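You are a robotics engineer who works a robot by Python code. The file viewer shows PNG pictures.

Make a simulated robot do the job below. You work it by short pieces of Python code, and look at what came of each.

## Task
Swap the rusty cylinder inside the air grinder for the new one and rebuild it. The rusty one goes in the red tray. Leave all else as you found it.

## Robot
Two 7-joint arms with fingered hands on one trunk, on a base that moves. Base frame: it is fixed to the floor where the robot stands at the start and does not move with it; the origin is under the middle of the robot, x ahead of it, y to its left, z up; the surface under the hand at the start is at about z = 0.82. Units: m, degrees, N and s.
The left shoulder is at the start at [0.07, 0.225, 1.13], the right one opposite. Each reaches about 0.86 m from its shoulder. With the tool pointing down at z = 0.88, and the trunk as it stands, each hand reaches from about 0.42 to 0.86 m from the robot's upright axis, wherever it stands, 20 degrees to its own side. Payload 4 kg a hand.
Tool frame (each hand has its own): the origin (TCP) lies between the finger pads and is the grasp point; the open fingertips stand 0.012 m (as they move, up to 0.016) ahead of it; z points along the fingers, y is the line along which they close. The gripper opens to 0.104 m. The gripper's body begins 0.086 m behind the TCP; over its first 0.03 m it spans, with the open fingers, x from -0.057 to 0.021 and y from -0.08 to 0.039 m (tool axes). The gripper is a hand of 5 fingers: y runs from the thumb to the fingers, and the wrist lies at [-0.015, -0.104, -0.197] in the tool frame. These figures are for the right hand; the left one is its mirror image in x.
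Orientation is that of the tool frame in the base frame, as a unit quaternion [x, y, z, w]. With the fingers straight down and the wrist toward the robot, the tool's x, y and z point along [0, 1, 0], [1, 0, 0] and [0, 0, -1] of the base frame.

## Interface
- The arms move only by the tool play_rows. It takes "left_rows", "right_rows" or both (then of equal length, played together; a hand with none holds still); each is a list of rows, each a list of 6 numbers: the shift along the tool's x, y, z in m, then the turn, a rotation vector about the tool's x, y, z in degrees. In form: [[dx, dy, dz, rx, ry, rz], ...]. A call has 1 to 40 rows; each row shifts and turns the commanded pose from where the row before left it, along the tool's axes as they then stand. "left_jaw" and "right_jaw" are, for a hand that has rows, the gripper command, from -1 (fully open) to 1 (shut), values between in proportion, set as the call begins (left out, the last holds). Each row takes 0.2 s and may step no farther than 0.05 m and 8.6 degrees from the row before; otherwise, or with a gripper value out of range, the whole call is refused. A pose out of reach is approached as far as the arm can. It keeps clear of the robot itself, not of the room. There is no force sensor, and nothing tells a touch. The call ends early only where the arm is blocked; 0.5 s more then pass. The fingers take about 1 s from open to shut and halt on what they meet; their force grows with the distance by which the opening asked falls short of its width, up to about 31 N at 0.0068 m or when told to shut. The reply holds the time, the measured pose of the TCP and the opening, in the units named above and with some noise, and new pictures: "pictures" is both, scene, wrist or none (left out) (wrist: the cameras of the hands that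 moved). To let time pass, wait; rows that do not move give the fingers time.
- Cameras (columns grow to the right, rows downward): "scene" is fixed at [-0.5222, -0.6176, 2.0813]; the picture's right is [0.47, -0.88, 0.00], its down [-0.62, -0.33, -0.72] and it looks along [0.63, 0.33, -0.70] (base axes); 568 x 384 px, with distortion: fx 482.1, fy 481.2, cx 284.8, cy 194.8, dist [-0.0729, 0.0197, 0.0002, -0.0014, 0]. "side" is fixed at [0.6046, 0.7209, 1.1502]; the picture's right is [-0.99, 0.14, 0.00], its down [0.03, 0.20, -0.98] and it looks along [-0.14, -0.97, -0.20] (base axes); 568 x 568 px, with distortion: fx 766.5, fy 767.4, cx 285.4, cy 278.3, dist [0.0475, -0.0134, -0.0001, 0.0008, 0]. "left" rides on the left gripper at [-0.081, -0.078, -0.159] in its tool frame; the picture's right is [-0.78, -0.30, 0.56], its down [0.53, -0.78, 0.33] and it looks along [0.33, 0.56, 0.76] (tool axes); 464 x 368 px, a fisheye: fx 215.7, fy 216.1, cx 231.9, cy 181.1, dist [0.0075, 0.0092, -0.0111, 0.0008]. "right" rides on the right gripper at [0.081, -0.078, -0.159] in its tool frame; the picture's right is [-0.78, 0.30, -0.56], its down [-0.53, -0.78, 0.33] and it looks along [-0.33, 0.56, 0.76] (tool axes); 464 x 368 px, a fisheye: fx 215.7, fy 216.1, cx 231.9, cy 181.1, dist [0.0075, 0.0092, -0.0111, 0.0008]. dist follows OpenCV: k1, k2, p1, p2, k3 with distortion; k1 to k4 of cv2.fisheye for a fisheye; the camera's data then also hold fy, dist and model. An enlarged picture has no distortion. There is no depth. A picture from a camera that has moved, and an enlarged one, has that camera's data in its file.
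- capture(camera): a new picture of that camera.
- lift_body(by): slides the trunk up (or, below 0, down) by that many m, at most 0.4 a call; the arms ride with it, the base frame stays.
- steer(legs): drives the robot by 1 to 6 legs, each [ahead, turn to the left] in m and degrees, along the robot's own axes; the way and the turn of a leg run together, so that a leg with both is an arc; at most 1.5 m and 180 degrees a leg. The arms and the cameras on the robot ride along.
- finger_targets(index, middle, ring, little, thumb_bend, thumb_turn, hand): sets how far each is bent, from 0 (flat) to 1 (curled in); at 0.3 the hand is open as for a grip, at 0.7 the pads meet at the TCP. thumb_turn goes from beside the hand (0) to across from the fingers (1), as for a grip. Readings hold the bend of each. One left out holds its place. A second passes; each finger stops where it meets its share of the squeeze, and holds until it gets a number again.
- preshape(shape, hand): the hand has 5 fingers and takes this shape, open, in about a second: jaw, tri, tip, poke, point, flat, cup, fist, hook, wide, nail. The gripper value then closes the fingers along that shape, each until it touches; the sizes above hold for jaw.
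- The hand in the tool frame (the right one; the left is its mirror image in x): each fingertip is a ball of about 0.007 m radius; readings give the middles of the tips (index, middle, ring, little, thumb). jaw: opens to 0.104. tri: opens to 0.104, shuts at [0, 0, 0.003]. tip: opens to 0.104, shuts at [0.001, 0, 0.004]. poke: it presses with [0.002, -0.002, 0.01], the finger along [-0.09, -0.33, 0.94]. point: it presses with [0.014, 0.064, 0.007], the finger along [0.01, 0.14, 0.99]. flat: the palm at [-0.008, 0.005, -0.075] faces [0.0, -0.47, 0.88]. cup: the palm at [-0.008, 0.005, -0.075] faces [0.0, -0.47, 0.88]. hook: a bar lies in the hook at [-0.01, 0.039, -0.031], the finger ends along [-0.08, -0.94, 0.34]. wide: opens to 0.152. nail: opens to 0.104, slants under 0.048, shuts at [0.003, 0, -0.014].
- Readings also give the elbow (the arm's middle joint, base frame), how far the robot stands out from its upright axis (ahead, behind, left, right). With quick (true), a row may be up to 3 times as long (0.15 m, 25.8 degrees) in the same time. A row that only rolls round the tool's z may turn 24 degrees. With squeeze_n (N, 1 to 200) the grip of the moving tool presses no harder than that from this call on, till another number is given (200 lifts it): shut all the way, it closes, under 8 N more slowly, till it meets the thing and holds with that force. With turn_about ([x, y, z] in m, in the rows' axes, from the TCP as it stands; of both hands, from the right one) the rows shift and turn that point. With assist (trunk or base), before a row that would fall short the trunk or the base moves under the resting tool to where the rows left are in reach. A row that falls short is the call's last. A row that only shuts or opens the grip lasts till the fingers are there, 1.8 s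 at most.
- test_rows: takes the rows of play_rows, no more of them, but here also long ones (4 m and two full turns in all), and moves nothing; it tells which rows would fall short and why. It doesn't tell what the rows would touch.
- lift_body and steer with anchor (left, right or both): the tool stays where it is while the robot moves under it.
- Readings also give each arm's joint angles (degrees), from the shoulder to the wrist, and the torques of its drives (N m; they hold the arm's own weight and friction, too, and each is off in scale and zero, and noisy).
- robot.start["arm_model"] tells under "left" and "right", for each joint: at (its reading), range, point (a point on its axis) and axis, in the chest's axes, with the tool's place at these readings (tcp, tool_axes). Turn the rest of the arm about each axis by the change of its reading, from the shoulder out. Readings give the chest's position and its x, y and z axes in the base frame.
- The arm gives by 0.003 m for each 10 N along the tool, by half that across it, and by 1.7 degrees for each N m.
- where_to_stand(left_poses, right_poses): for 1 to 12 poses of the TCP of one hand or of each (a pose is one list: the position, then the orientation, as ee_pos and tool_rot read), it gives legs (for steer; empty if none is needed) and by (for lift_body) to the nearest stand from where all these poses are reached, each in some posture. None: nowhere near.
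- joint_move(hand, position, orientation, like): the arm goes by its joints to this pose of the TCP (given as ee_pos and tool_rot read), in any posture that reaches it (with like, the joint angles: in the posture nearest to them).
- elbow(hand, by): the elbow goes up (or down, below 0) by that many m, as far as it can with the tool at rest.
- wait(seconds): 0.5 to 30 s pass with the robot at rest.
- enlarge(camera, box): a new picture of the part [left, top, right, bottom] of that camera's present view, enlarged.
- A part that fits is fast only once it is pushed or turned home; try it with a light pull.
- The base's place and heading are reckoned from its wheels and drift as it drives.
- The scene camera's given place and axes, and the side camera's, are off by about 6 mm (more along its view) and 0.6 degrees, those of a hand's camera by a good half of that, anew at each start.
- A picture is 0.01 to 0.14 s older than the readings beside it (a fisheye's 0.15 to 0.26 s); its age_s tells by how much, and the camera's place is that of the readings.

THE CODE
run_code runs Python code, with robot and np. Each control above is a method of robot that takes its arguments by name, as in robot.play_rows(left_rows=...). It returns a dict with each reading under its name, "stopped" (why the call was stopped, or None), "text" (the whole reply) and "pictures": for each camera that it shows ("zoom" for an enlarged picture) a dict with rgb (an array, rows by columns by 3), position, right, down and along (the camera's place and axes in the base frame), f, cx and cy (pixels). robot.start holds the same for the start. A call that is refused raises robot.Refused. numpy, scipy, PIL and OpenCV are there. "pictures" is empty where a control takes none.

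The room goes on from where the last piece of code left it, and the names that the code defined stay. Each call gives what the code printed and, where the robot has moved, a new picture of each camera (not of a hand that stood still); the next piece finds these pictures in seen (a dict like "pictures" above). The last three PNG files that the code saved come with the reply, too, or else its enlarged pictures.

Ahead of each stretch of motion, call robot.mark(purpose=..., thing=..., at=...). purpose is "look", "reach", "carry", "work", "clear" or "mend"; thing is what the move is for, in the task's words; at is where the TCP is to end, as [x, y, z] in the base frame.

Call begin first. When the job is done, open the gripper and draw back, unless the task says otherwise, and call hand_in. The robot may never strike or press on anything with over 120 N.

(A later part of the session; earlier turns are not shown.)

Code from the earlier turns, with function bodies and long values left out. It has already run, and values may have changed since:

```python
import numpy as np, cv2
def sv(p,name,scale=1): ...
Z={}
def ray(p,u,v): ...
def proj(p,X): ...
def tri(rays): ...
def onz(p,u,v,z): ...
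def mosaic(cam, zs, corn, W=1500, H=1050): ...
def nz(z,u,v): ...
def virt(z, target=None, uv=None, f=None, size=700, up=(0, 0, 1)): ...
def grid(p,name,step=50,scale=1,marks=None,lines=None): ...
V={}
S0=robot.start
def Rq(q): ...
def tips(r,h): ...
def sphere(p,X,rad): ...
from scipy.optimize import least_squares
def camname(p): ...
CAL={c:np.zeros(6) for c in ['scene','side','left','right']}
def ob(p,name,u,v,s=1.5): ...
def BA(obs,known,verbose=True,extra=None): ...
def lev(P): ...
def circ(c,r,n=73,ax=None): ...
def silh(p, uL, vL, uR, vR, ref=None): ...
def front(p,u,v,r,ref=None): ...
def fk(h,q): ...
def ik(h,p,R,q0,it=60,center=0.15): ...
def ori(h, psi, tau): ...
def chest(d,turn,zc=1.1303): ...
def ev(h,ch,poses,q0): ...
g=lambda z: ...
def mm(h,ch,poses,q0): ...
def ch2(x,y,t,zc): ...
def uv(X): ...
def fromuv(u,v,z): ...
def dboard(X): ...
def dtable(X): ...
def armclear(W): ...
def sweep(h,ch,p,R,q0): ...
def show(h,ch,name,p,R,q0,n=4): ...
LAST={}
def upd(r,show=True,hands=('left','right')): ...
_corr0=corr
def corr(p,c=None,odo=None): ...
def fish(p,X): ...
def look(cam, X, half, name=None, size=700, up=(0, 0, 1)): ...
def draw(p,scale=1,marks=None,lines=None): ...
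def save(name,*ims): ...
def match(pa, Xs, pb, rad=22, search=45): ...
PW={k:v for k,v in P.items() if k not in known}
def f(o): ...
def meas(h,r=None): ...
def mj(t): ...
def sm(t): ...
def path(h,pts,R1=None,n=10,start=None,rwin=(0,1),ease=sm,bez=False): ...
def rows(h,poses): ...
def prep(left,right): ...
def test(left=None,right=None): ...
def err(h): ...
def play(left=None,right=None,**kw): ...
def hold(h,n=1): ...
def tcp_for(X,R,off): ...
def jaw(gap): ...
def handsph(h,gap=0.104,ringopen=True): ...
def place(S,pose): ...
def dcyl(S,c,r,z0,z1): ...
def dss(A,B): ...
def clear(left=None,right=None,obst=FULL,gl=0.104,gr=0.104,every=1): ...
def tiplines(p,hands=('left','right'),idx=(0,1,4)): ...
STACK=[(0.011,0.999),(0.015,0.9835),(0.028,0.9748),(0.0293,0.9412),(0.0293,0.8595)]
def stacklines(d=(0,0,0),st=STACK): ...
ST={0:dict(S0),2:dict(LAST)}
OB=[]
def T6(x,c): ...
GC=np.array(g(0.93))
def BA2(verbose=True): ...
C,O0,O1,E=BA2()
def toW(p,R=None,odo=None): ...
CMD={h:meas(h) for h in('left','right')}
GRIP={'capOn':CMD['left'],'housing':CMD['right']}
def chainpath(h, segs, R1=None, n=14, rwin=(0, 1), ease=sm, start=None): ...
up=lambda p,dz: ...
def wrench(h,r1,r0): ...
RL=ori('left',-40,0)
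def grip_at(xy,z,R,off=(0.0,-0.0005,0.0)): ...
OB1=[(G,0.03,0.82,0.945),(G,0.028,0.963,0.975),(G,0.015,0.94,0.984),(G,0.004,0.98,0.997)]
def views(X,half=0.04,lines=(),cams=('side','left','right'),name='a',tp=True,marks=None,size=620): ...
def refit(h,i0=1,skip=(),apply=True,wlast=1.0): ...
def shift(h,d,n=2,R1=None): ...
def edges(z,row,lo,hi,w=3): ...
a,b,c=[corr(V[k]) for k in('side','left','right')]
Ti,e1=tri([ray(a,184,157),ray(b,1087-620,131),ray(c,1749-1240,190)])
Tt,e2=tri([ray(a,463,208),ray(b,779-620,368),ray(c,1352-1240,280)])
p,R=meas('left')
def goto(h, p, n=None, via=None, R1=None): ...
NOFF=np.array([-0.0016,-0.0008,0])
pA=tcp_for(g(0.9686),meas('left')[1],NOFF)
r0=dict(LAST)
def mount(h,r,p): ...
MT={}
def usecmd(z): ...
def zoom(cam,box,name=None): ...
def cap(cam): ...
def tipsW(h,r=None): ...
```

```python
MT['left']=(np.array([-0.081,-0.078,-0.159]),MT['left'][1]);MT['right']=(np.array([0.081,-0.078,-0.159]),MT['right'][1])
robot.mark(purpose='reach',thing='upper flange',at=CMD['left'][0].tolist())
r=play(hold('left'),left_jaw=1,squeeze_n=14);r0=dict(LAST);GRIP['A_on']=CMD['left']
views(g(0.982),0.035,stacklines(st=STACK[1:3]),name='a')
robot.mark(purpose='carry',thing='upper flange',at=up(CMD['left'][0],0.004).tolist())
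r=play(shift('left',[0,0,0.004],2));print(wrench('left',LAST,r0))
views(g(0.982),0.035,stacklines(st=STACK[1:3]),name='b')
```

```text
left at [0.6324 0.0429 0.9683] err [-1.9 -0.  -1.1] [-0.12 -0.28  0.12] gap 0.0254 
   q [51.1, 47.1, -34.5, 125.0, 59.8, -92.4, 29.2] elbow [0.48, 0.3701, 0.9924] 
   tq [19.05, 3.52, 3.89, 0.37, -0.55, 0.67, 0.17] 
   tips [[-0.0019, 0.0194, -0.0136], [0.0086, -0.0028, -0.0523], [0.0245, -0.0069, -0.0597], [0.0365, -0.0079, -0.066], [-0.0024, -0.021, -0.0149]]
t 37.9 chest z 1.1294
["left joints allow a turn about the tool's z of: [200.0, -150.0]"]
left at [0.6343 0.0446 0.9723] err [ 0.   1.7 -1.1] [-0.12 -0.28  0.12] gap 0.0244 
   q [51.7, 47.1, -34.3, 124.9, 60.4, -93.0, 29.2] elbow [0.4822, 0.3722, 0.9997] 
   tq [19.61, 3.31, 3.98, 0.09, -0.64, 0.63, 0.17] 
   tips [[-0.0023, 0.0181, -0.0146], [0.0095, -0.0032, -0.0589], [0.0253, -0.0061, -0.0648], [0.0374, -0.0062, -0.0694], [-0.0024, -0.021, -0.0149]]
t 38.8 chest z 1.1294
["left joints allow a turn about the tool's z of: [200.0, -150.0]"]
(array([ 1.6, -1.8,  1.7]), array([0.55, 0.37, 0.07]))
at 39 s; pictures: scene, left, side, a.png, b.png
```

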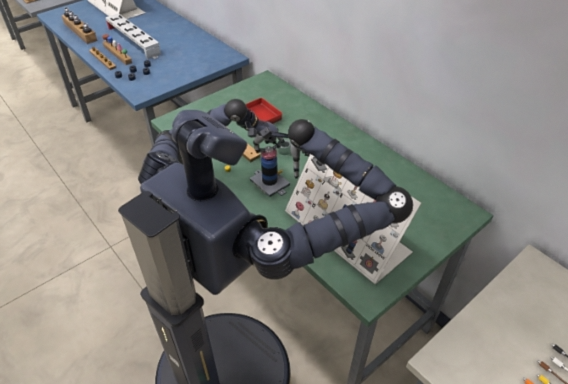

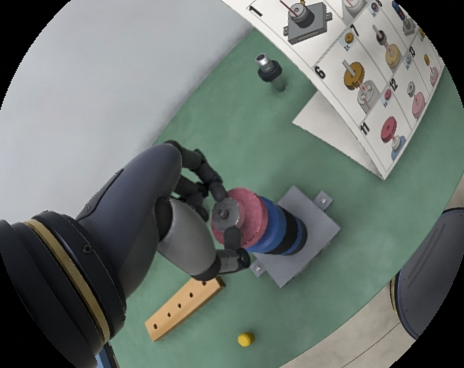

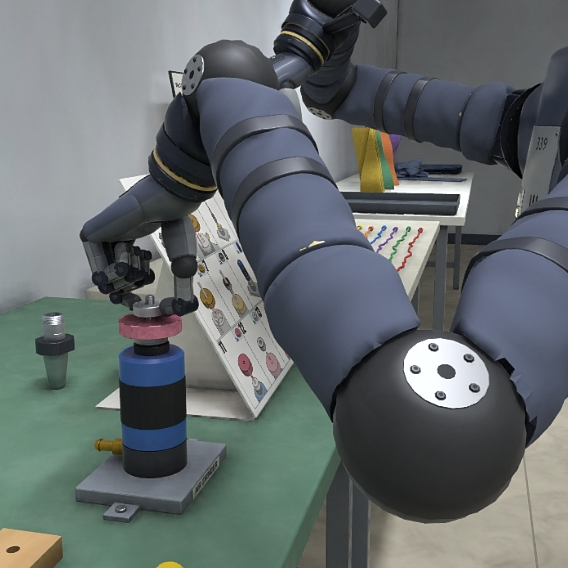

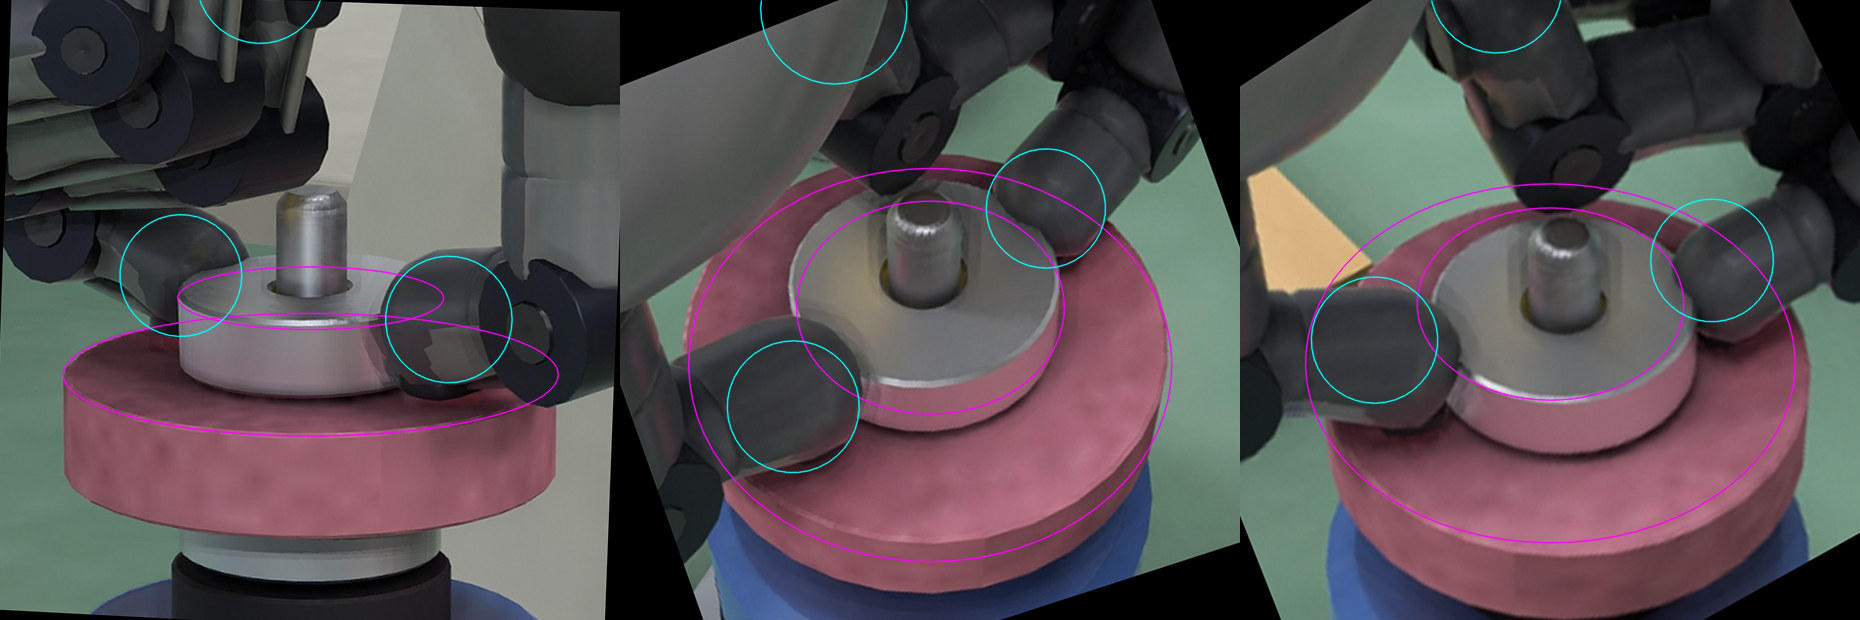

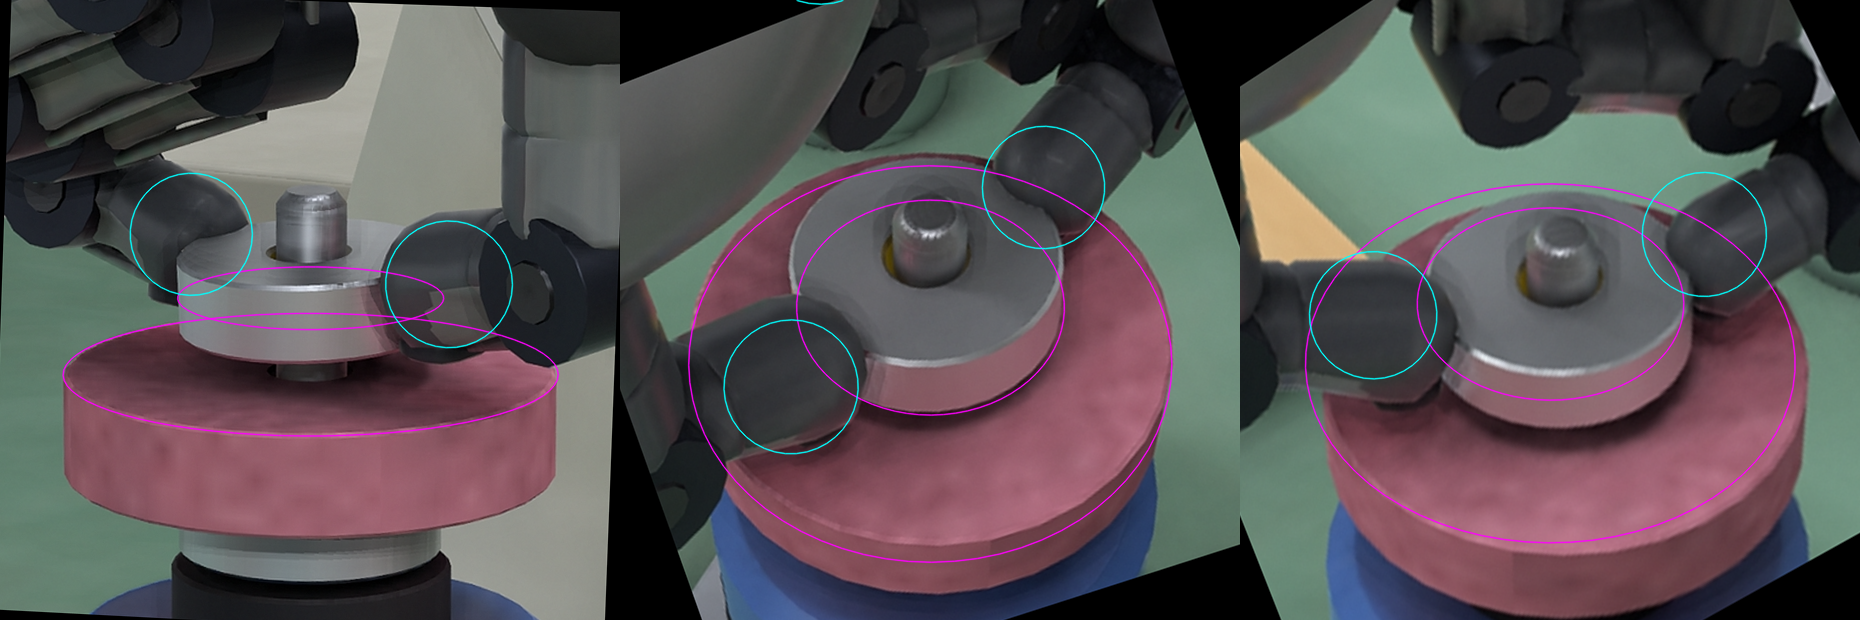

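```python
def carry(h,pT,rise,top,R1=None,n=15,low=0.025,rwin=(0.2,0.85),ease=mj):
    p0=CMD[h][0];a=up(p0,rise);b=up(pT,low)
    return chainpath(h,[[a],[[a[0],a[1],top],[b[0],b[1],top],b],[pT]],R1,n=n,rwin=rwin,ease=ease)
SP={'A':fromuv(-0.088,0.108,0.8160)}
pl=carry('left',SP['A'],0.022,1.04,n=15)
print(np.round([p for p,R in pl],3));test(pl)
robot.mark(purpose='carry',thing='upper flange',at=SP['A'].tolist())
r=play(pl,pictures='none');r1=dict(LAST)
c0=CMD['left'][0]+CMD['left'][1]@NOFF
views([c0[0],c0[1],0.826],0.04,[circ([c0[0],c0[1],0.8295],0.015),circ([c0[0],c0[1],0.8212],0.015)])
```

```text
[[0.634 0.043 0.974]
 [0.634 0.043 0.98 ]
 [0.634 0.043 0.992]
 [0.632 0.049 1.011]
 [0.624 0.074 1.019]
 [0.614 0.106 1.011]
 [0.605 0.134 0.987]
 [0.598 0.155 0.954]
 [0.594 0.167 0.917]
 [0.593 0.172 0.883]
 [0.592 0.174 0.855]
 [0.592 0.174 0.835]
 [0.592 0.174 0.822]
 [0.592 0.174 0.817]
 [0.592 0.174 0.816]]
left_rows 15 max step 0.0398 0.0
every row is in reach
left fingertips at the last pose, as now bent (base frame): [[0.605, 0.164, 0.83], [0.596, 0.187, 0.875], [0.604, 0.201, 0.881], [0.612, 0.21, 0.886], [0.575, 0.19, 0.831]]
left at [0.5912 0.1734 0.8157] err [-0.6 -1.  -0.3] [-0.11 -0.02 -0.14] gap 0.0245 
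   q [-6.2, 74.5, -10.0, 129.2, 57.5, -52.1, 17.3] elbow [0.3244, 0.4945, 1.0328] 
   tq [9.93, 12.6, 4.24, 1.34, -0.26, 0.78, 0.14] 
   tips [[-0.0023, 0.0181, -0.0146], [0.0088, -0.0024, -0.0591], [0.0247, -0.0053, -0.066], [0.0374, -0.0062, -0.0694], [-0.0024, -0.021, -0.0149]]
t 42.1 chest z 1.1285
["left joints allow a turn about the tool's z of: [200.0, -70.0]"]
at 42 s; pictures: scene, left, side, a.png
```

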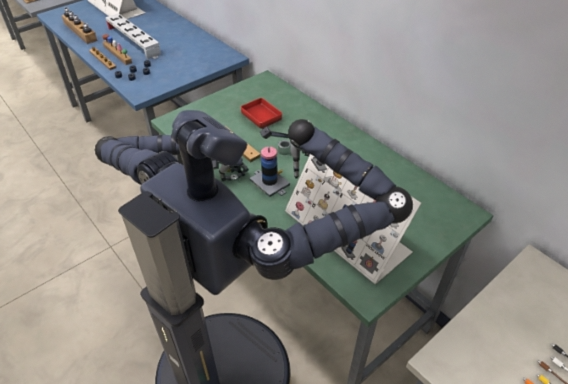

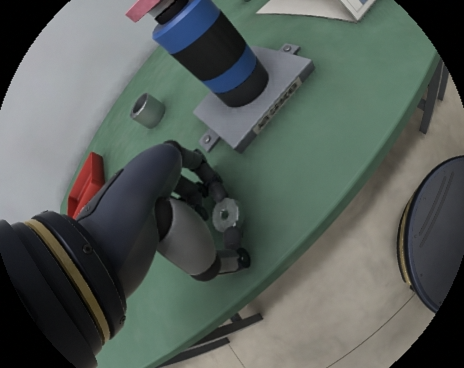

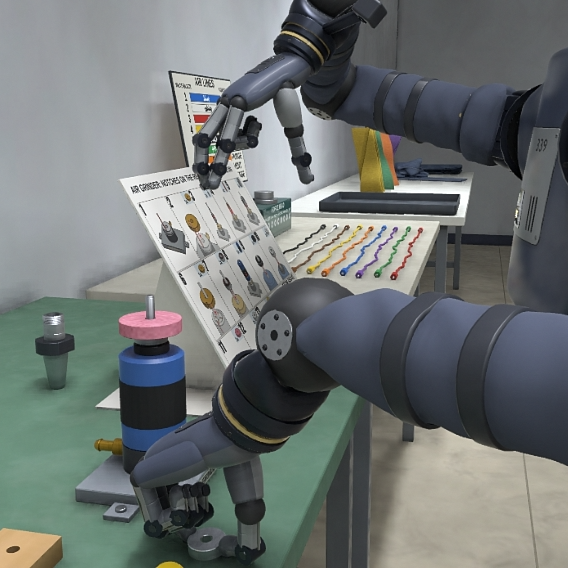

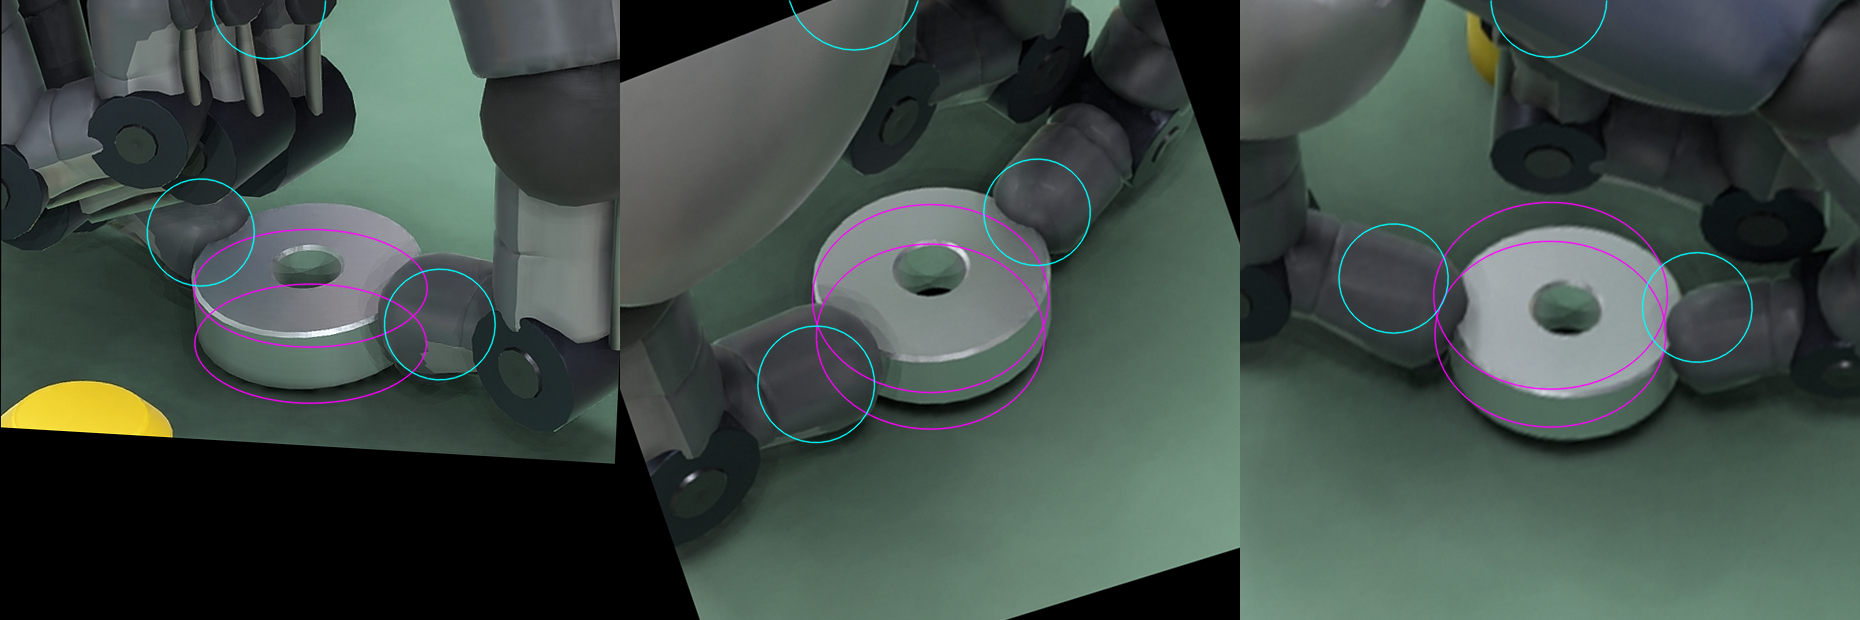

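```python
def ref0(p):
    q=dict(p);q['moved']=False
    if p['cam'] in('left','right'):
        q=_corr0(p,CAL0[p['cam']]);Ra,ta=T6(O0,GC);q['position']=Ra@q['position']+ta
        for k in('right','down','along'): q[k]=Ra@q[k]
        q['cam']='fixed';q.pop('A0',None)
    return q
CAL0={k:v.copy() for k,v in CAL.items()};CAL['fixed']=np.zeros(6)
a=look('left',g(0.835),0.11,size=800);b=look('right',g(0.835),0.11,size=800)
fe=['FL','FR','BL','BR','scL','scR','new','foot','h1','h2','rk1','rk2','bBL']
save('a',draw(a,marks=[PW[k] for k in fe]),draw(b,marks=[PW[k] for k in fe]))
a2=look('left',PW['new'],0.06,size=500);a3=look('left',PW['bBL'],0.06,size=500);b2=look('right',PW['bBL'],0.06,size=500)
save('b',*[draw(p,marks=[PW[k] for k in fe]) for p in(a2,a3,b2)])
```

```text
at 42 s; pictures: a.png, b.png
```

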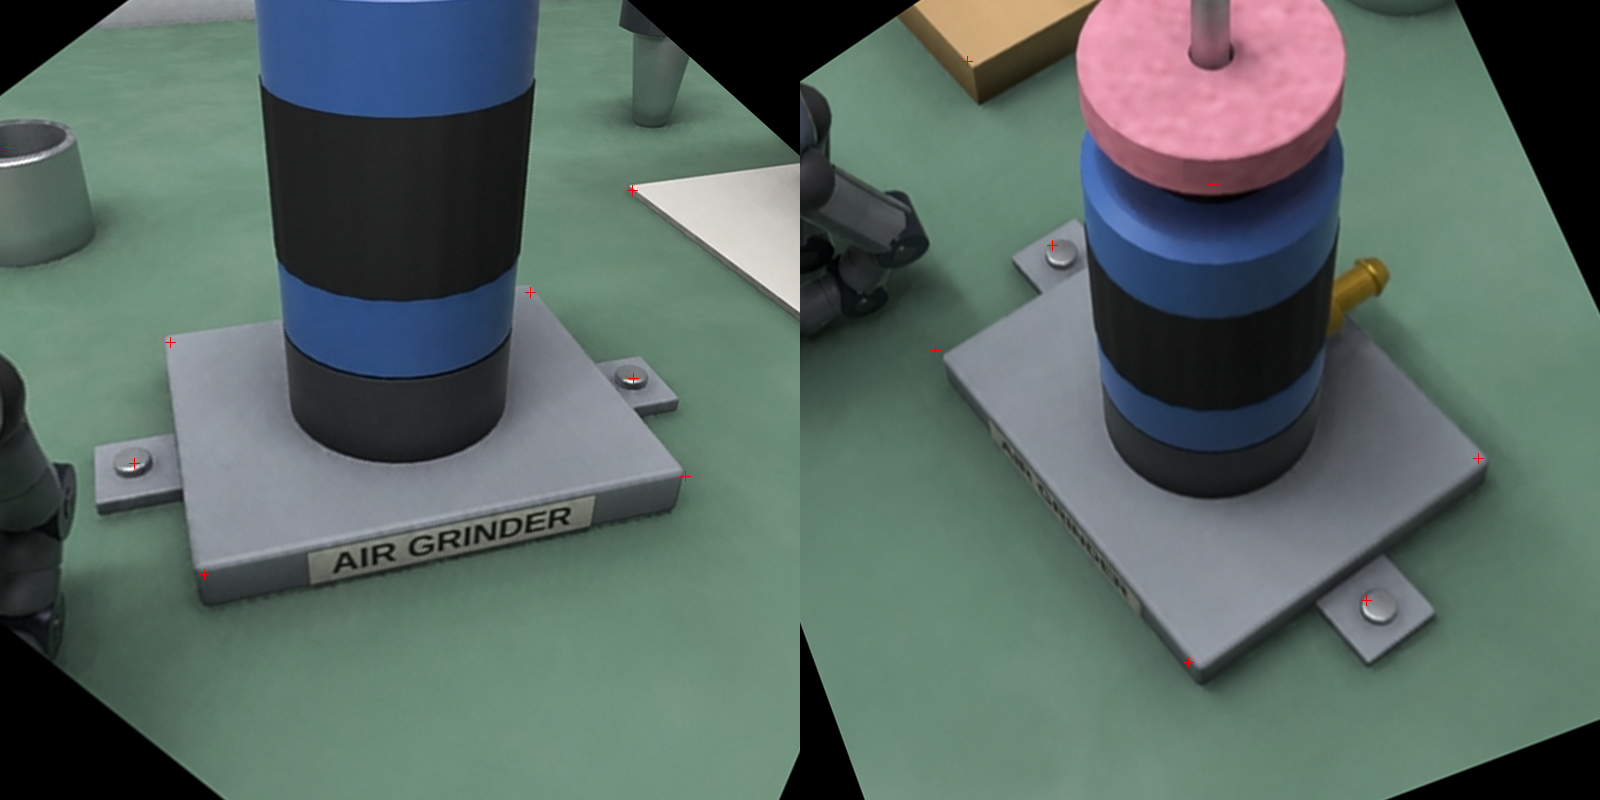

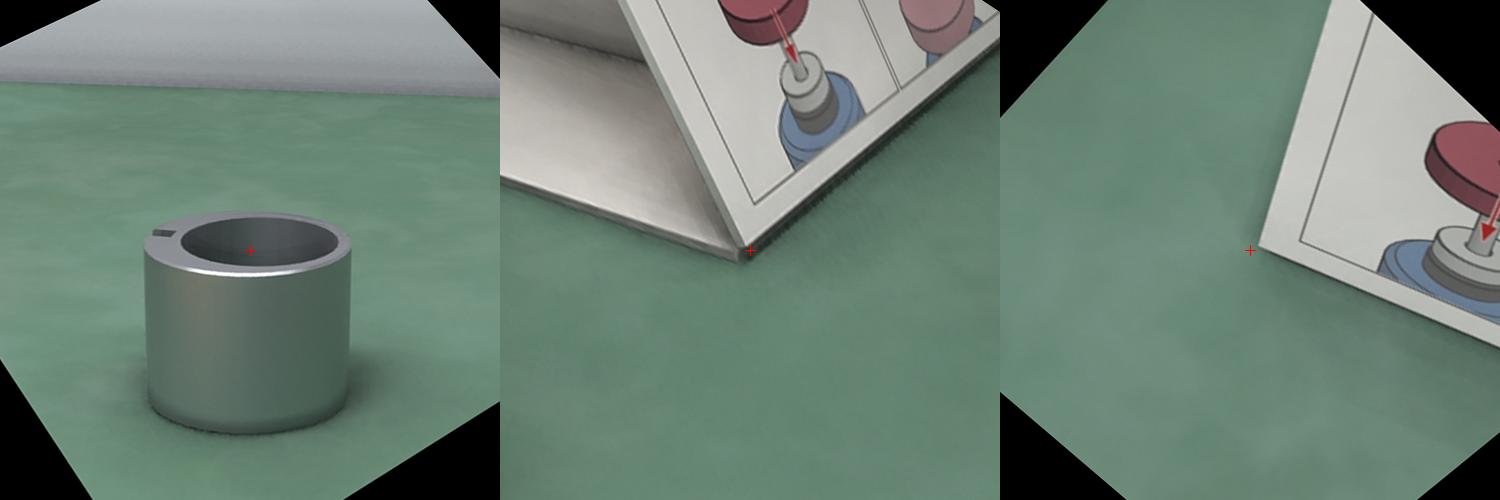

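```python
def recal(cam,L,sig=(.003,.003,.003,.002,.002,.002)):
    c0=CAL[cam].copy()
    def f(x): return np.r_[np.concatenate([(proj(_corr0(p,c0+x),PW[n] if isinstance(n,str) else np.array(n))-[u,v])/1.5 for p,n,u,v in L]),x/sig]
    s=least_squares(f,np.zeros(6),x_scale=1e-3,loss='soft_l1');CAL[cam]=c0+s.x
    print(cam,np.round(s.x[:3]*1000,1),np.round(np.degrees(s.x[3:]),2),np.round(s.fun[:-6]*1.5,1))
recal('left',[(a,'scL',133,459),(a,'scR',631,374),(a,'BL',167,337),(a,'BR',527,286),(a,'FL',200,568),(a,'FR',682,470),(a,'foot',629,186),(a2,'new',248,243),(a3,'bBL',247,247)],sig=(.002,.002,.001,.001,.001,.001))
recal('right',[(b,'scL',261,252),(b,'scR',579,606),(b,'FL',143,358),(b,'BR',687,462),(b,'FR',398,668),(b,'rk1',175,68),(b2,'bBL',259,246),(b,g(0.9748),411,54)],sig=(.003,.003,.003,.005,.005,.005))
robot.mark(purpose='carry',thing='upper flange',at=up(SP['A'],-0.001).tolist())
r=play(shift('left',[0,0,-0.0012],1));GRIP['A_table']=CMD['left']
def travel(h,pT,rise,top,R1=None,n=13,wait=2,**k): return hold(h,wait)+carry(h,pT,rise,top,R1,n=n,low=0.004,**k)
pW0=np.array([GRIP['A_on'][0][0]-0.0003,GRIP['A_on'][0][1]-0.0006,0.9694+0.016])
robot.mark(purpose='reach',thing='wheel',at=pW0.tolist())
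pl=travel('left',pW0,0.03,1.06,n=14)
print(np.round([p for p,R in pl],3))
clear(pl,None,obst=OB1,gl=0.04,every=2)
```

```text
left [1.4 0.3 0.4] [-0.01  0.03  0.01] [-1.8 -0.8 -0.7 -0.3  0.5  0.8  0.9  1.3 -0.2 -0.3  0.7  0.4  1.3  1.
 -0.   0.6 -0.9 -1.2]
right [-0.6 -0.8 -1.6] [ 0.08 -0.09  0.24] [-0.2 -0.4 -2.8 -1.2  1.5 -1.2 -0.7  0.5  0.8 -0.7 -0.2  0.5  2.7  2.7
 -0.1  0.2]
left at [0.5921 0.1744 0.8146] err [ 0.3 -0.  -0.2] [-0.01  0.03 -0.14] gap 0.0244 
   q [-6.2, 74.4, -10.1, 129.0, 57.3, -52.0, 17.2] elbow [0.3226, 0.4936, 1.0364] 
   tq [9.72, 13.65, 4.18, 1.69, -0.32, 0.64, 0.18] 
   tips [[-0.0023, 0.0181, -0.0146], [0.0088, -0.0024, -0.0591], [0.0247, -0.0053, -0.066], [0.0374, -0.0062, -0.0694], [-0.0033, -0.0211, -0.0147]]
t 42.7 chest z 1.1285
["left joints allow a turn about the tool's z of: [200.0, -70.0]"]
[[0.592 0.174 0.815]
 [0.592 0.174 0.815]
 [0.592 0.174 0.816]
 [0.592 0.174 0.822]
 [0.592 0.174 0.838]
 [0.592 0.174 0.863]
 [0.593 0.172 0.896]
 [0.595 0.165 0.936]
 [0.6   0.15  0.976]
 [0.607 0.126 1.011]
 [0.618 0.092 1.03 ]
 [0.628 0.061 1.026]
 [0.633 0.046 1.008]
 [0.634 0.042 0.993]
 [0.634 0.042 0.986]
 [0.634 0.042 0.985]]
 0 hands  270 | L [0.592 0.174 0.815] board  225 table   -8 obst   54
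 2 hands  270 | L [0.592 0.174 0.816] board  225 table   -8 obst   54
 4 hands  263 | L [0.592 0.174 0.838] board  225 table    6 obst   54
 6 hands  249 | L [0.593 0.172 0.896] board  225 table   65 obst   52
 8 hands  203 | L [0.6   0.15  0.976] board  214 table  145 obst   46
10 hands  142 | L [0.618 0.092 1.03 ] board  166 table  199 obst   32
12 hands  109 | L [0.633 0.046 1.008] board  119 table  176 obst   15
14 hands  104 | L [0.634 0.042 0.986] board  114 table  155 obst    1
15 hands  104 | L [0.634 0.042 0.985] board  114 table  154 obst   -0
at 43 s; pictures: scene, side
```

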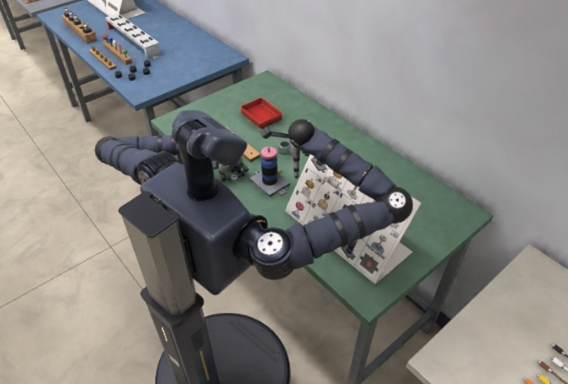

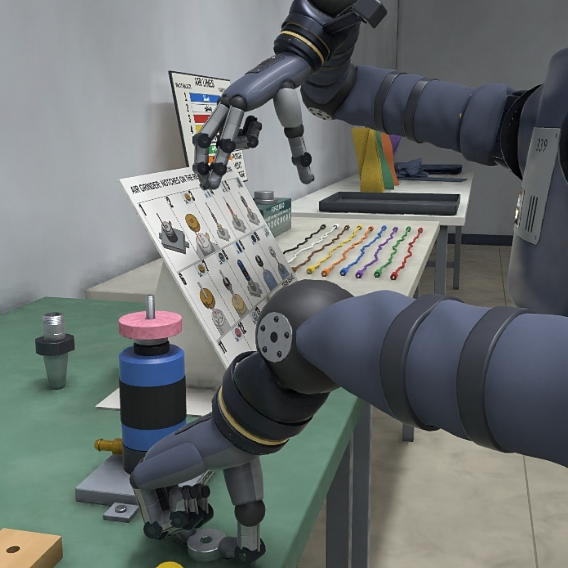

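```python
PN=np.array([-0.0024,-0.0005,-0.0135])
RN=ori('left',-40,10)
pW0=tcp_for(g(0.9748+0.008+0.014),RN,PN)
pl=travel('left',pW0,0.03,1.06,RN,n=14)
robot.mark(purpose='reach',thing='wheel',at=pW0.tolist())
r=play(pl,left_jaw=jaw(0.042))
r=play(goto('left',pW0,1) if 0 else path('left',[tcp_for(g(0.9713+0.002),RN,PN)],n=5),left_jaw=jaw(0.066))
views(g(0.975),0.055,stacklines(st=STACK[2:4]))
```

```text
left at [0.6327 0.0411 0.9836] err [-0.2  0.2  0.5] [ 0.1  -0.23 -0.21] gap 0.0415 
   q [50.3, 48.9, -30.4, 121.0, 69.9, -88.3, 29.3] elbow [0.4752, 0.3795, 1.0003] 
   tq [18.5, 5.09, 4.29, 0.57, -0.32, 0.78, 0.15] 
   tips [[-0.0009, 0.0281, -0.0127], [0.009, -0.0041, -0.0467], [0.025, -0.0063, -0.0547], [0.0361, -0.0092, -0.0609], [-0.0006, -0.0291, -0.0141]]
t 47.0 chest z 1.1297
["left joints allow a turn about the tool's z of: [190.0, -170.0]"]
left at [0.6329 0.043  0.9601] err [0.  2.1 0.5] [ 0.1  -0.23 -0.21] gap 0.0654 
   q [46.4, 49.9, -30.8, 121.8, 67.8, -85.1, 28.4] elbow [0.4664, 0.387, 0.9897] 
   tq [17.94, 5.85, 4.16, 0.72, -0.43, 0.79, 0.16] 
   tips [[0.0003, 0.0399, -0.0008], [0.009, -0.0041, -0.0467], [0.025, -0.0063, -0.0547], [0.0361, -0.0092, -0.0609], [0.0002, -0.0412, -0.0009]]
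t 48.5 chest z 1.1297
["left joints allow a turn about the tool's z of: [190.0, -140.0]"]
at 48 s; pictures: scene, left, side, a.png
```

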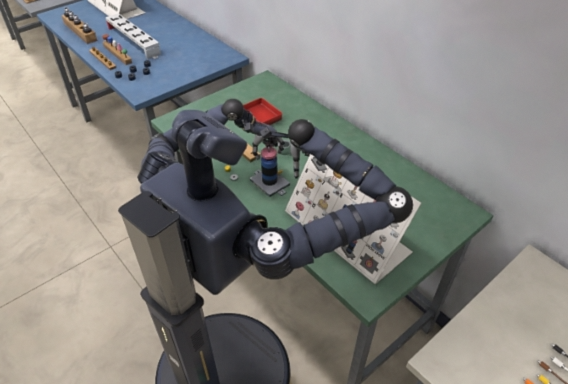

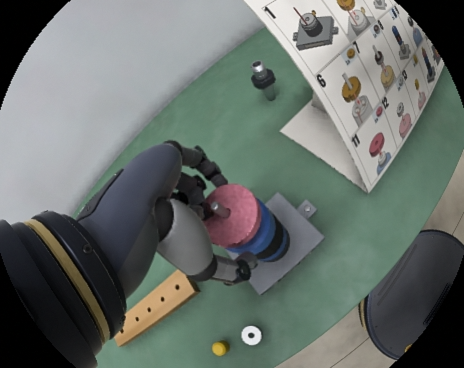

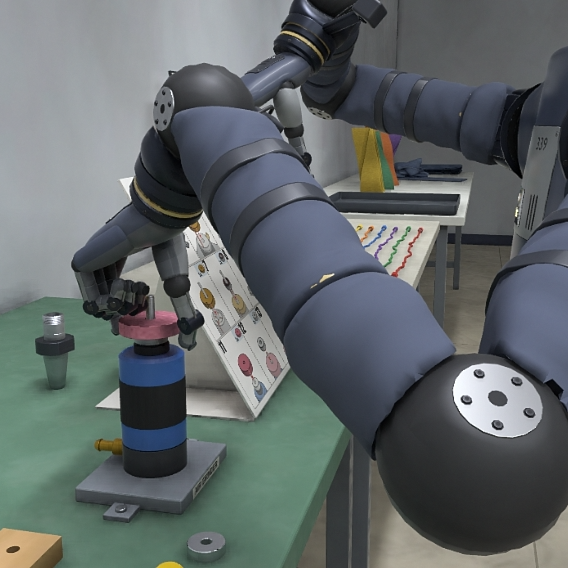

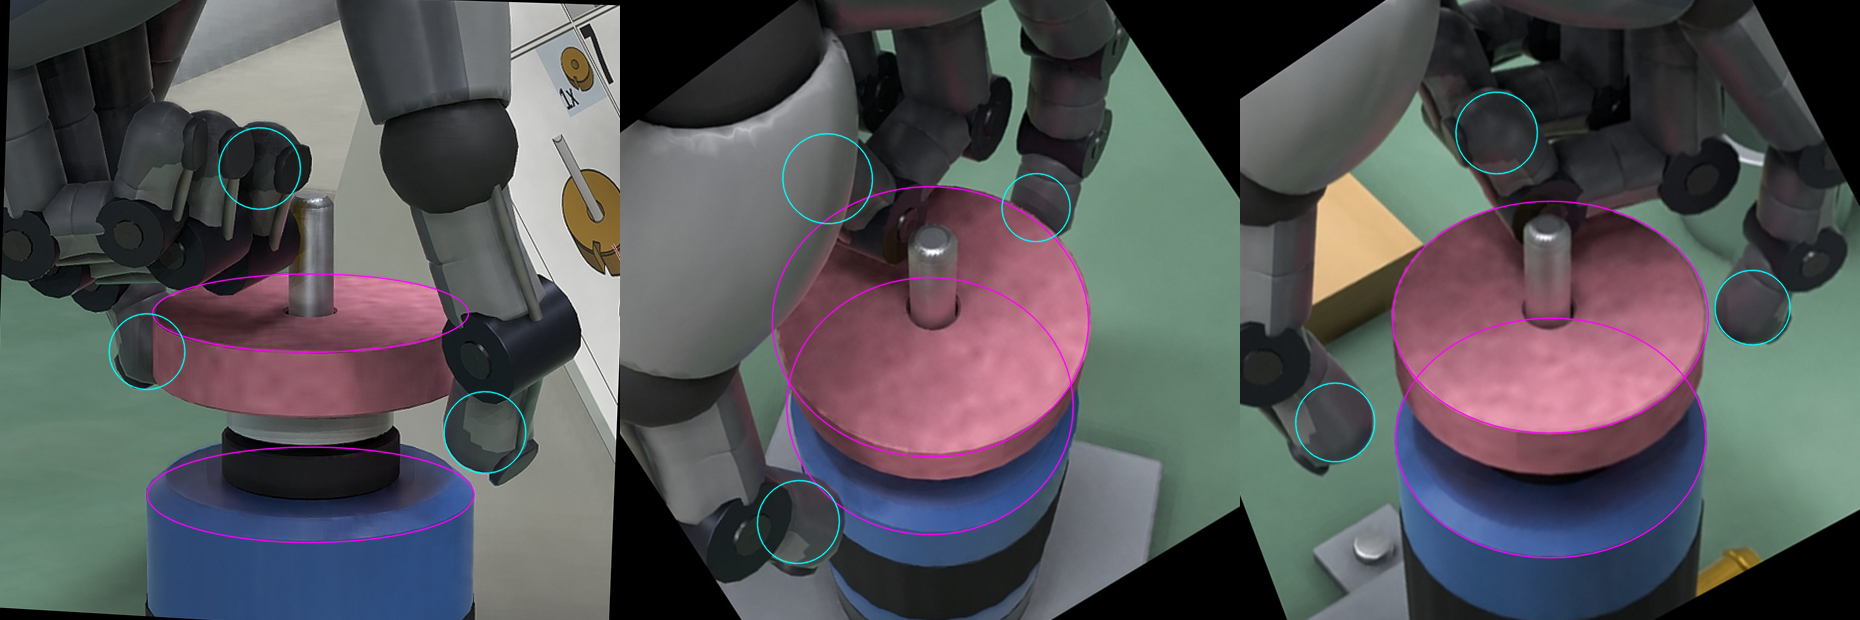

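```python
PT=np.array([0.0,0.0003,0.0035])
robot.mark(purpose='reach',thing='wheel',at=tcp_for(g(0.9715),RL,PT).tolist())
r=play(path('left',[tcp_for(g(0.9715+0.012),RL,PT)],RL,n=4))
r=upd(robot.preshape(shape='tri',hand='left'),False)
r=play(path('left',[tcp_for(g(0.9718),RL,PT)],n=3),left_jaw=jaw(0.064))
views(g(0.975),0.055,stacklines(st=STACK[2:4]))
```

```text
left at [0.6321 0.0408 0.9855] err [-0.2 -0.6 -1.5] [ 0.02 -0.01 -0.04] gap 0.0654 
   q [54.8, 47.2, -35.3, 124.5, 62.6, -93.8, 30.3] elbow [0.4879, 0.3694, 1.0105] 
   tq [19.76, 2.78, 4.12, -0.21, -0.44, 0.59, 0.19] 
   tips [[0.0003, 0.0399, -0.0008], [0.009, -0.0041, -0.0467], [0.025, -0.0063, -0.0547], [0.0361, -0.0092, -0.0609], [0.0002, -0.0412, -0.0009]]
t 49.6 chest z 1.1297
["left joints allow a turn about the tool's z of: [200.0, -150.0]"]
left at [0.6318 0.0408 0.9766] err [-0.5 -0.6  1.3] [ 0.02 -0.01 -0.15] gap 0.059 
   q [53.2, 47.7, -35.5, 124.8, 61.6, -92.4, 30.0] elbow [0.4846, 0.3707, 1.005] 
   tq [19.4, 3.25, 4.13, 0.16, -0.52, 0.7, 0.2] 
   tips [[-0.0091, 0.0382, 0.0042], [0.0095, 0.0379, 0.0027], [0.0244, -0.0066, -0.0579], [0.0364, -0.0086, -0.063], [-0.0005, -0.0355, 0.0038]]
t 51.6 chest z 1.1297
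["left joints allow a turn about the tool's z of: [200.0, -150.0]"]
at 52 s; pictures: scene, left, side, a.png
```

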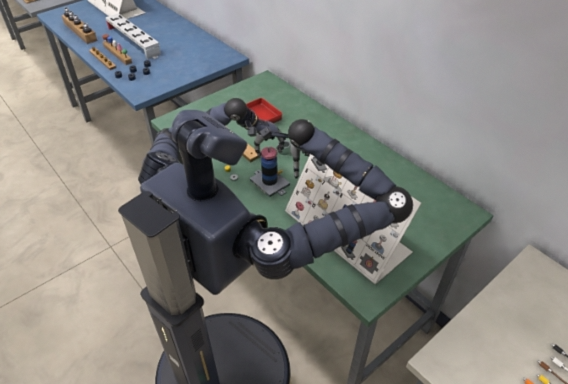

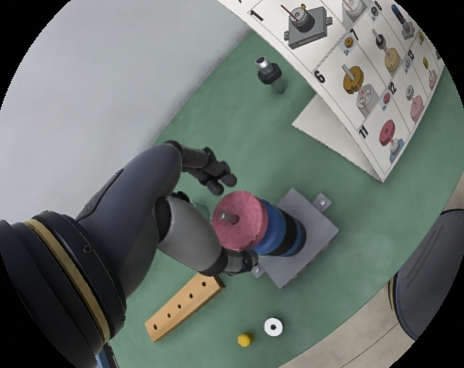

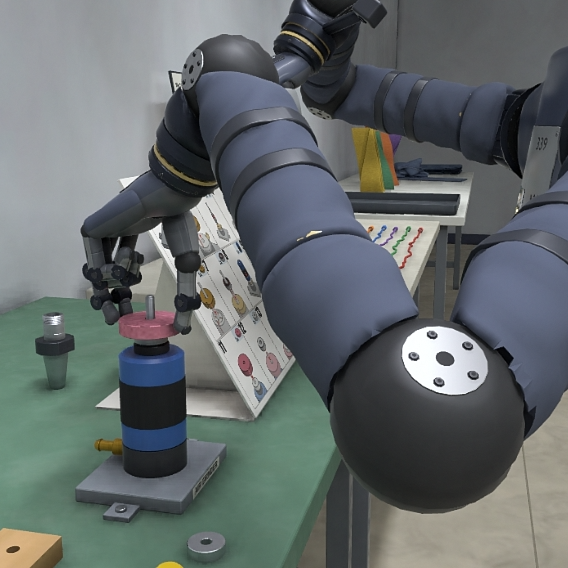

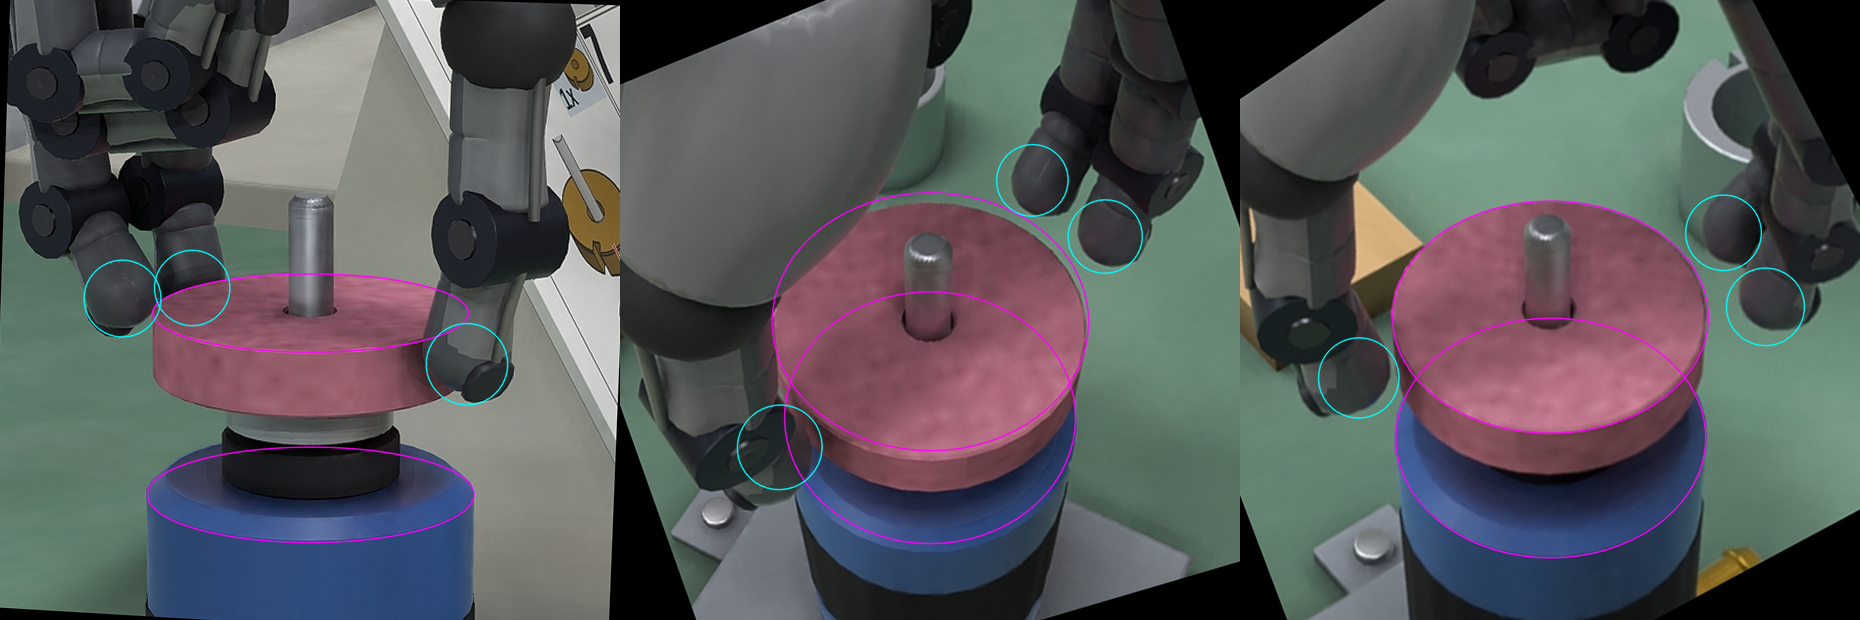

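```python
d=RL@np.array([0,-0.0008,0.002])
r=play(shift('left',d,1),left_jaw=jaw(0.066))
r=play(hold('left'),left_jaw=1,squeeze_n=14);r0=dict(LAST);GRIP['W_on']=CMD['left']
robot.mark(purpose='carry',thing='wheel',at=up(CMD['left'][0],0.005).tolist())
r=play(shift('left',[0,0,0.005],2));print(wrench('left',LAST,r0))
views(g(0.975),0.05,stacklines((0,0,0.005),st=STACK[2:3]))
```

```text
left at [0.631  0.0424 0.9742] err [-0.7  0.5  0.9] [-0.14 -0.21 -0.25] gap 0.0641 
   q [52.8, 47.9, -35.5, 125.1, 61.4, -92.1, 30.1] elbow [0.4856, 0.372, 1.004] 
   tq [18.4, 4.11, 3.84, 0.05, -0.65, 0.71, 0.18] 
   tips [[-0.0088, 0.0402, 0.0041], [0.0089, 0.0401, 0.0037], [0.0249, -0.0076, -0.0551], [0.0355, -0.0083, -0.0621], [0.0001, -0.0404, 0.0034]]
t 52.2 chest z 1.1297
["left joints allow a turn about the tool's z of: [200.0, -150.0]"]
left at [0.6313 0.0423 0.974 ] err [-0.4  0.4  0.7] [-0.13  0.04 -0.15] gap 0.0472 
   q [52.8, 47.9, -35.6, 125.0, 61.4, -92.1, 30.1] elbow [0.4856, 0.372, 1.004] 
   tq [19.22, 3.45, 3.98, 0.03, -0.49, 0.56, 0.16] 
   tips [[-0.0093, 0.0312, 0.0043], [0.0089, 0.032, 0.0042], [0.0252, -0.0066, -0.0607], [0.0362, -0.0074, -0.0674], [0.0008, -0.0324, 0.0034]]
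t 53.7 chest z 1.1297
["left joints allow a turn about the tool's z of: [200.0, -150.0]"]
left at [0.6322 0.0423 0.979 ] err [0.5 0.4 0.7] [-0.24 -0.   -0.25] gap 0.0468 
   q [53.4, 47.8, -35.3, 125.0, 62.0, -92.7, 30.1] elbow [0.4869, 0.3733, 1.0046] 
   tq [20.04, 3.19, 4.14, -0.16, -0.61, 0.63, 0.2] 
   tips [[-0.0093, 0.0312, 0.0043], [0.0089, 0.032, 0.0042], [0.0251, -0.0049, -0.0649], [0.0369, -0.0063, -0.0699], [0.0008, -0.0324, 0.0034]]
t 54.6 chest z 1.1297
["left joints allow a turn about the tool's z of: [200.0, -150.0]"]
(array([ 1.4, -2.2,  2. ]), array([0.54, 0.3 , 0.12]))
at 55 s; pictures: scene, left, side, a.png
```

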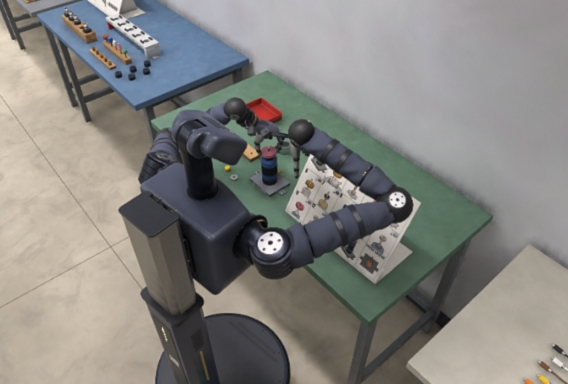

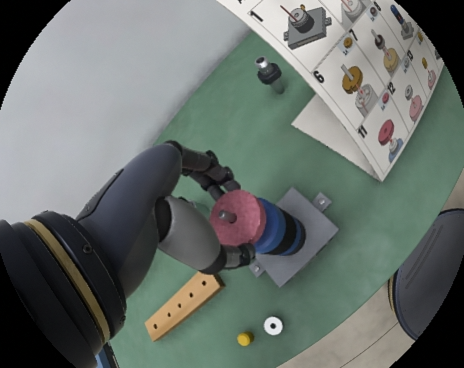

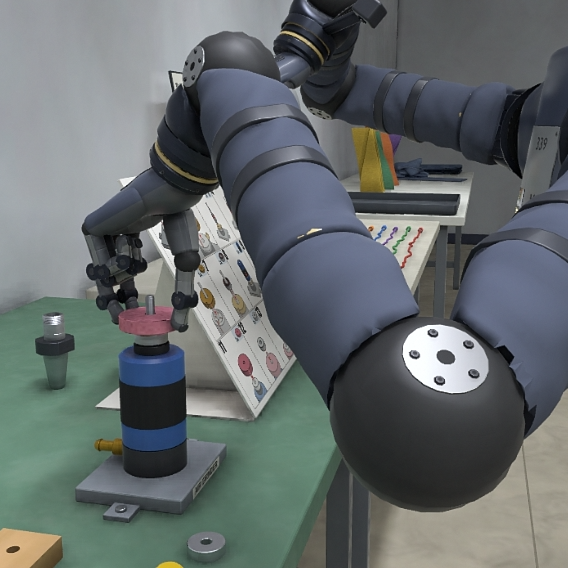

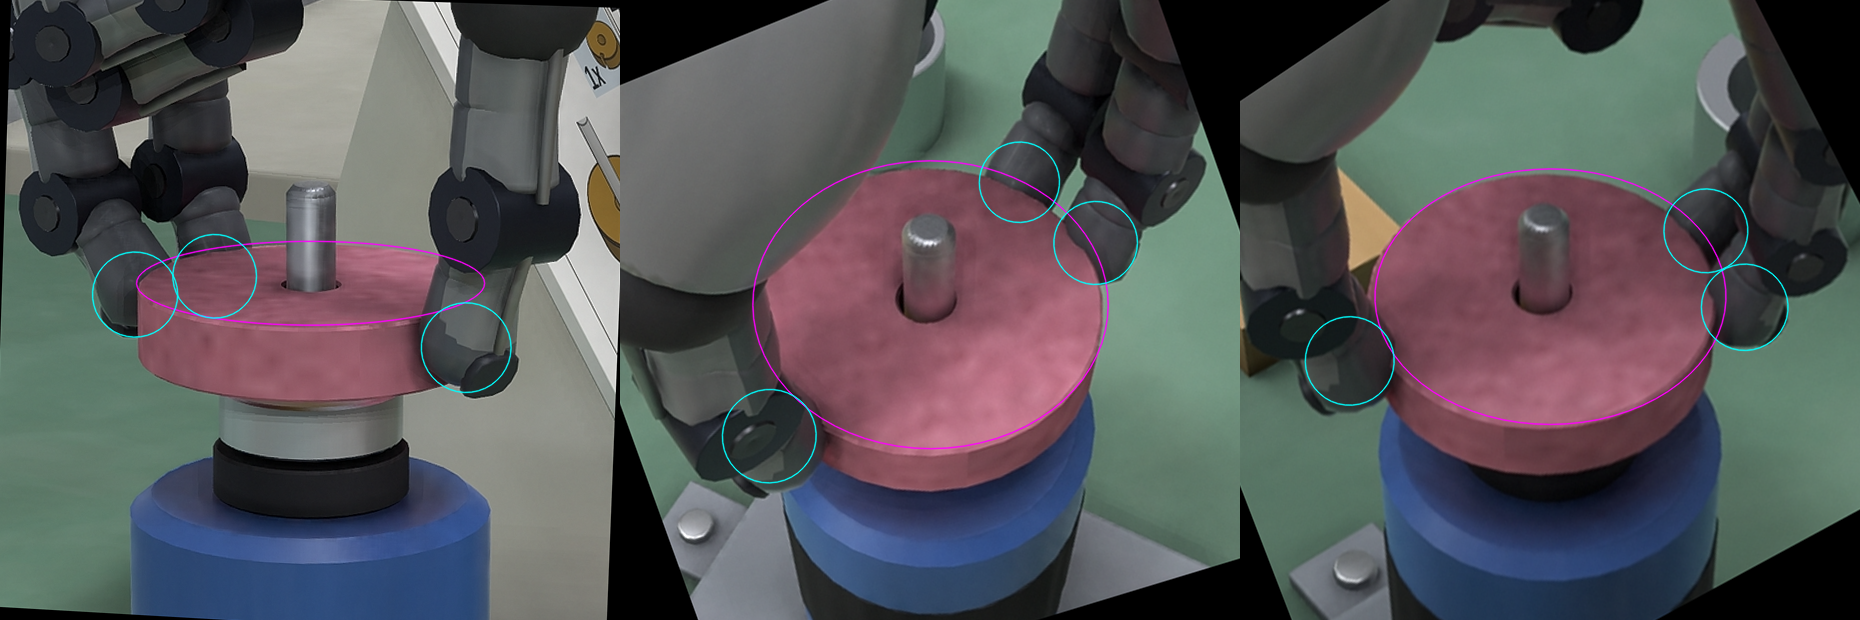

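```python
SP['W']=fromuv(-0.07,0.225,0.8318)
pl=carry('left',SP['W'],0.033,1.06,n=17)
print(np.round([p for p,R in pl],3)[:8])
robot.mark(purpose='carry',thing='wheel',at=SP['W'].tolist())
r=play(pl);GRIP['W_table']=CMD['left']
c0=CMD['left'][0]+CMD['left'][1]@PT
views([c0[0],c0[1],0.828],0.05,[circ([c0[0],c0[1],0.8323],0.028),circ([c0[0],c0[1],0.8208],0.028)],cams=('left','right'))
```

```text
[[0.632 0.042 0.979]
 [0.632 0.042 0.984]
 [0.632 0.042 0.995]
 [0.632 0.042 1.015]
 [0.633 0.062 1.032]
 [0.637 0.096 1.038]
 [0.64  0.136 1.035]
 [0.644 0.178 1.021]]
left at [0.6531 0.2766 0.8324] err [0.4 0.6 0.6] [-0.08 -0.06 -0.15] gap 0.0467 
   q [13.2, 93.2, -33.8, 111.1, 91.9, -33.0, -10.1] elbow [0.3321, 0.5073, 1.1381] 
   tq [10.91, 17.23, 4.7, -0.59, -0.06, 0.77, 0.24] 
   tips [[-0.0093, 0.0312, 0.0043], [0.0089, 0.032, 0.0042], [0.025, -0.0046, -0.066], [0.0369, -0.0063, -0.0699], [0.0008, -0.0324, 0.0034]]
t 58.4 chest z 1.1271
["left joints allow a turn about the tool's z of: [170.0, 0.0]"]
at 58 s; pictures: scene, left, side, a.png
```

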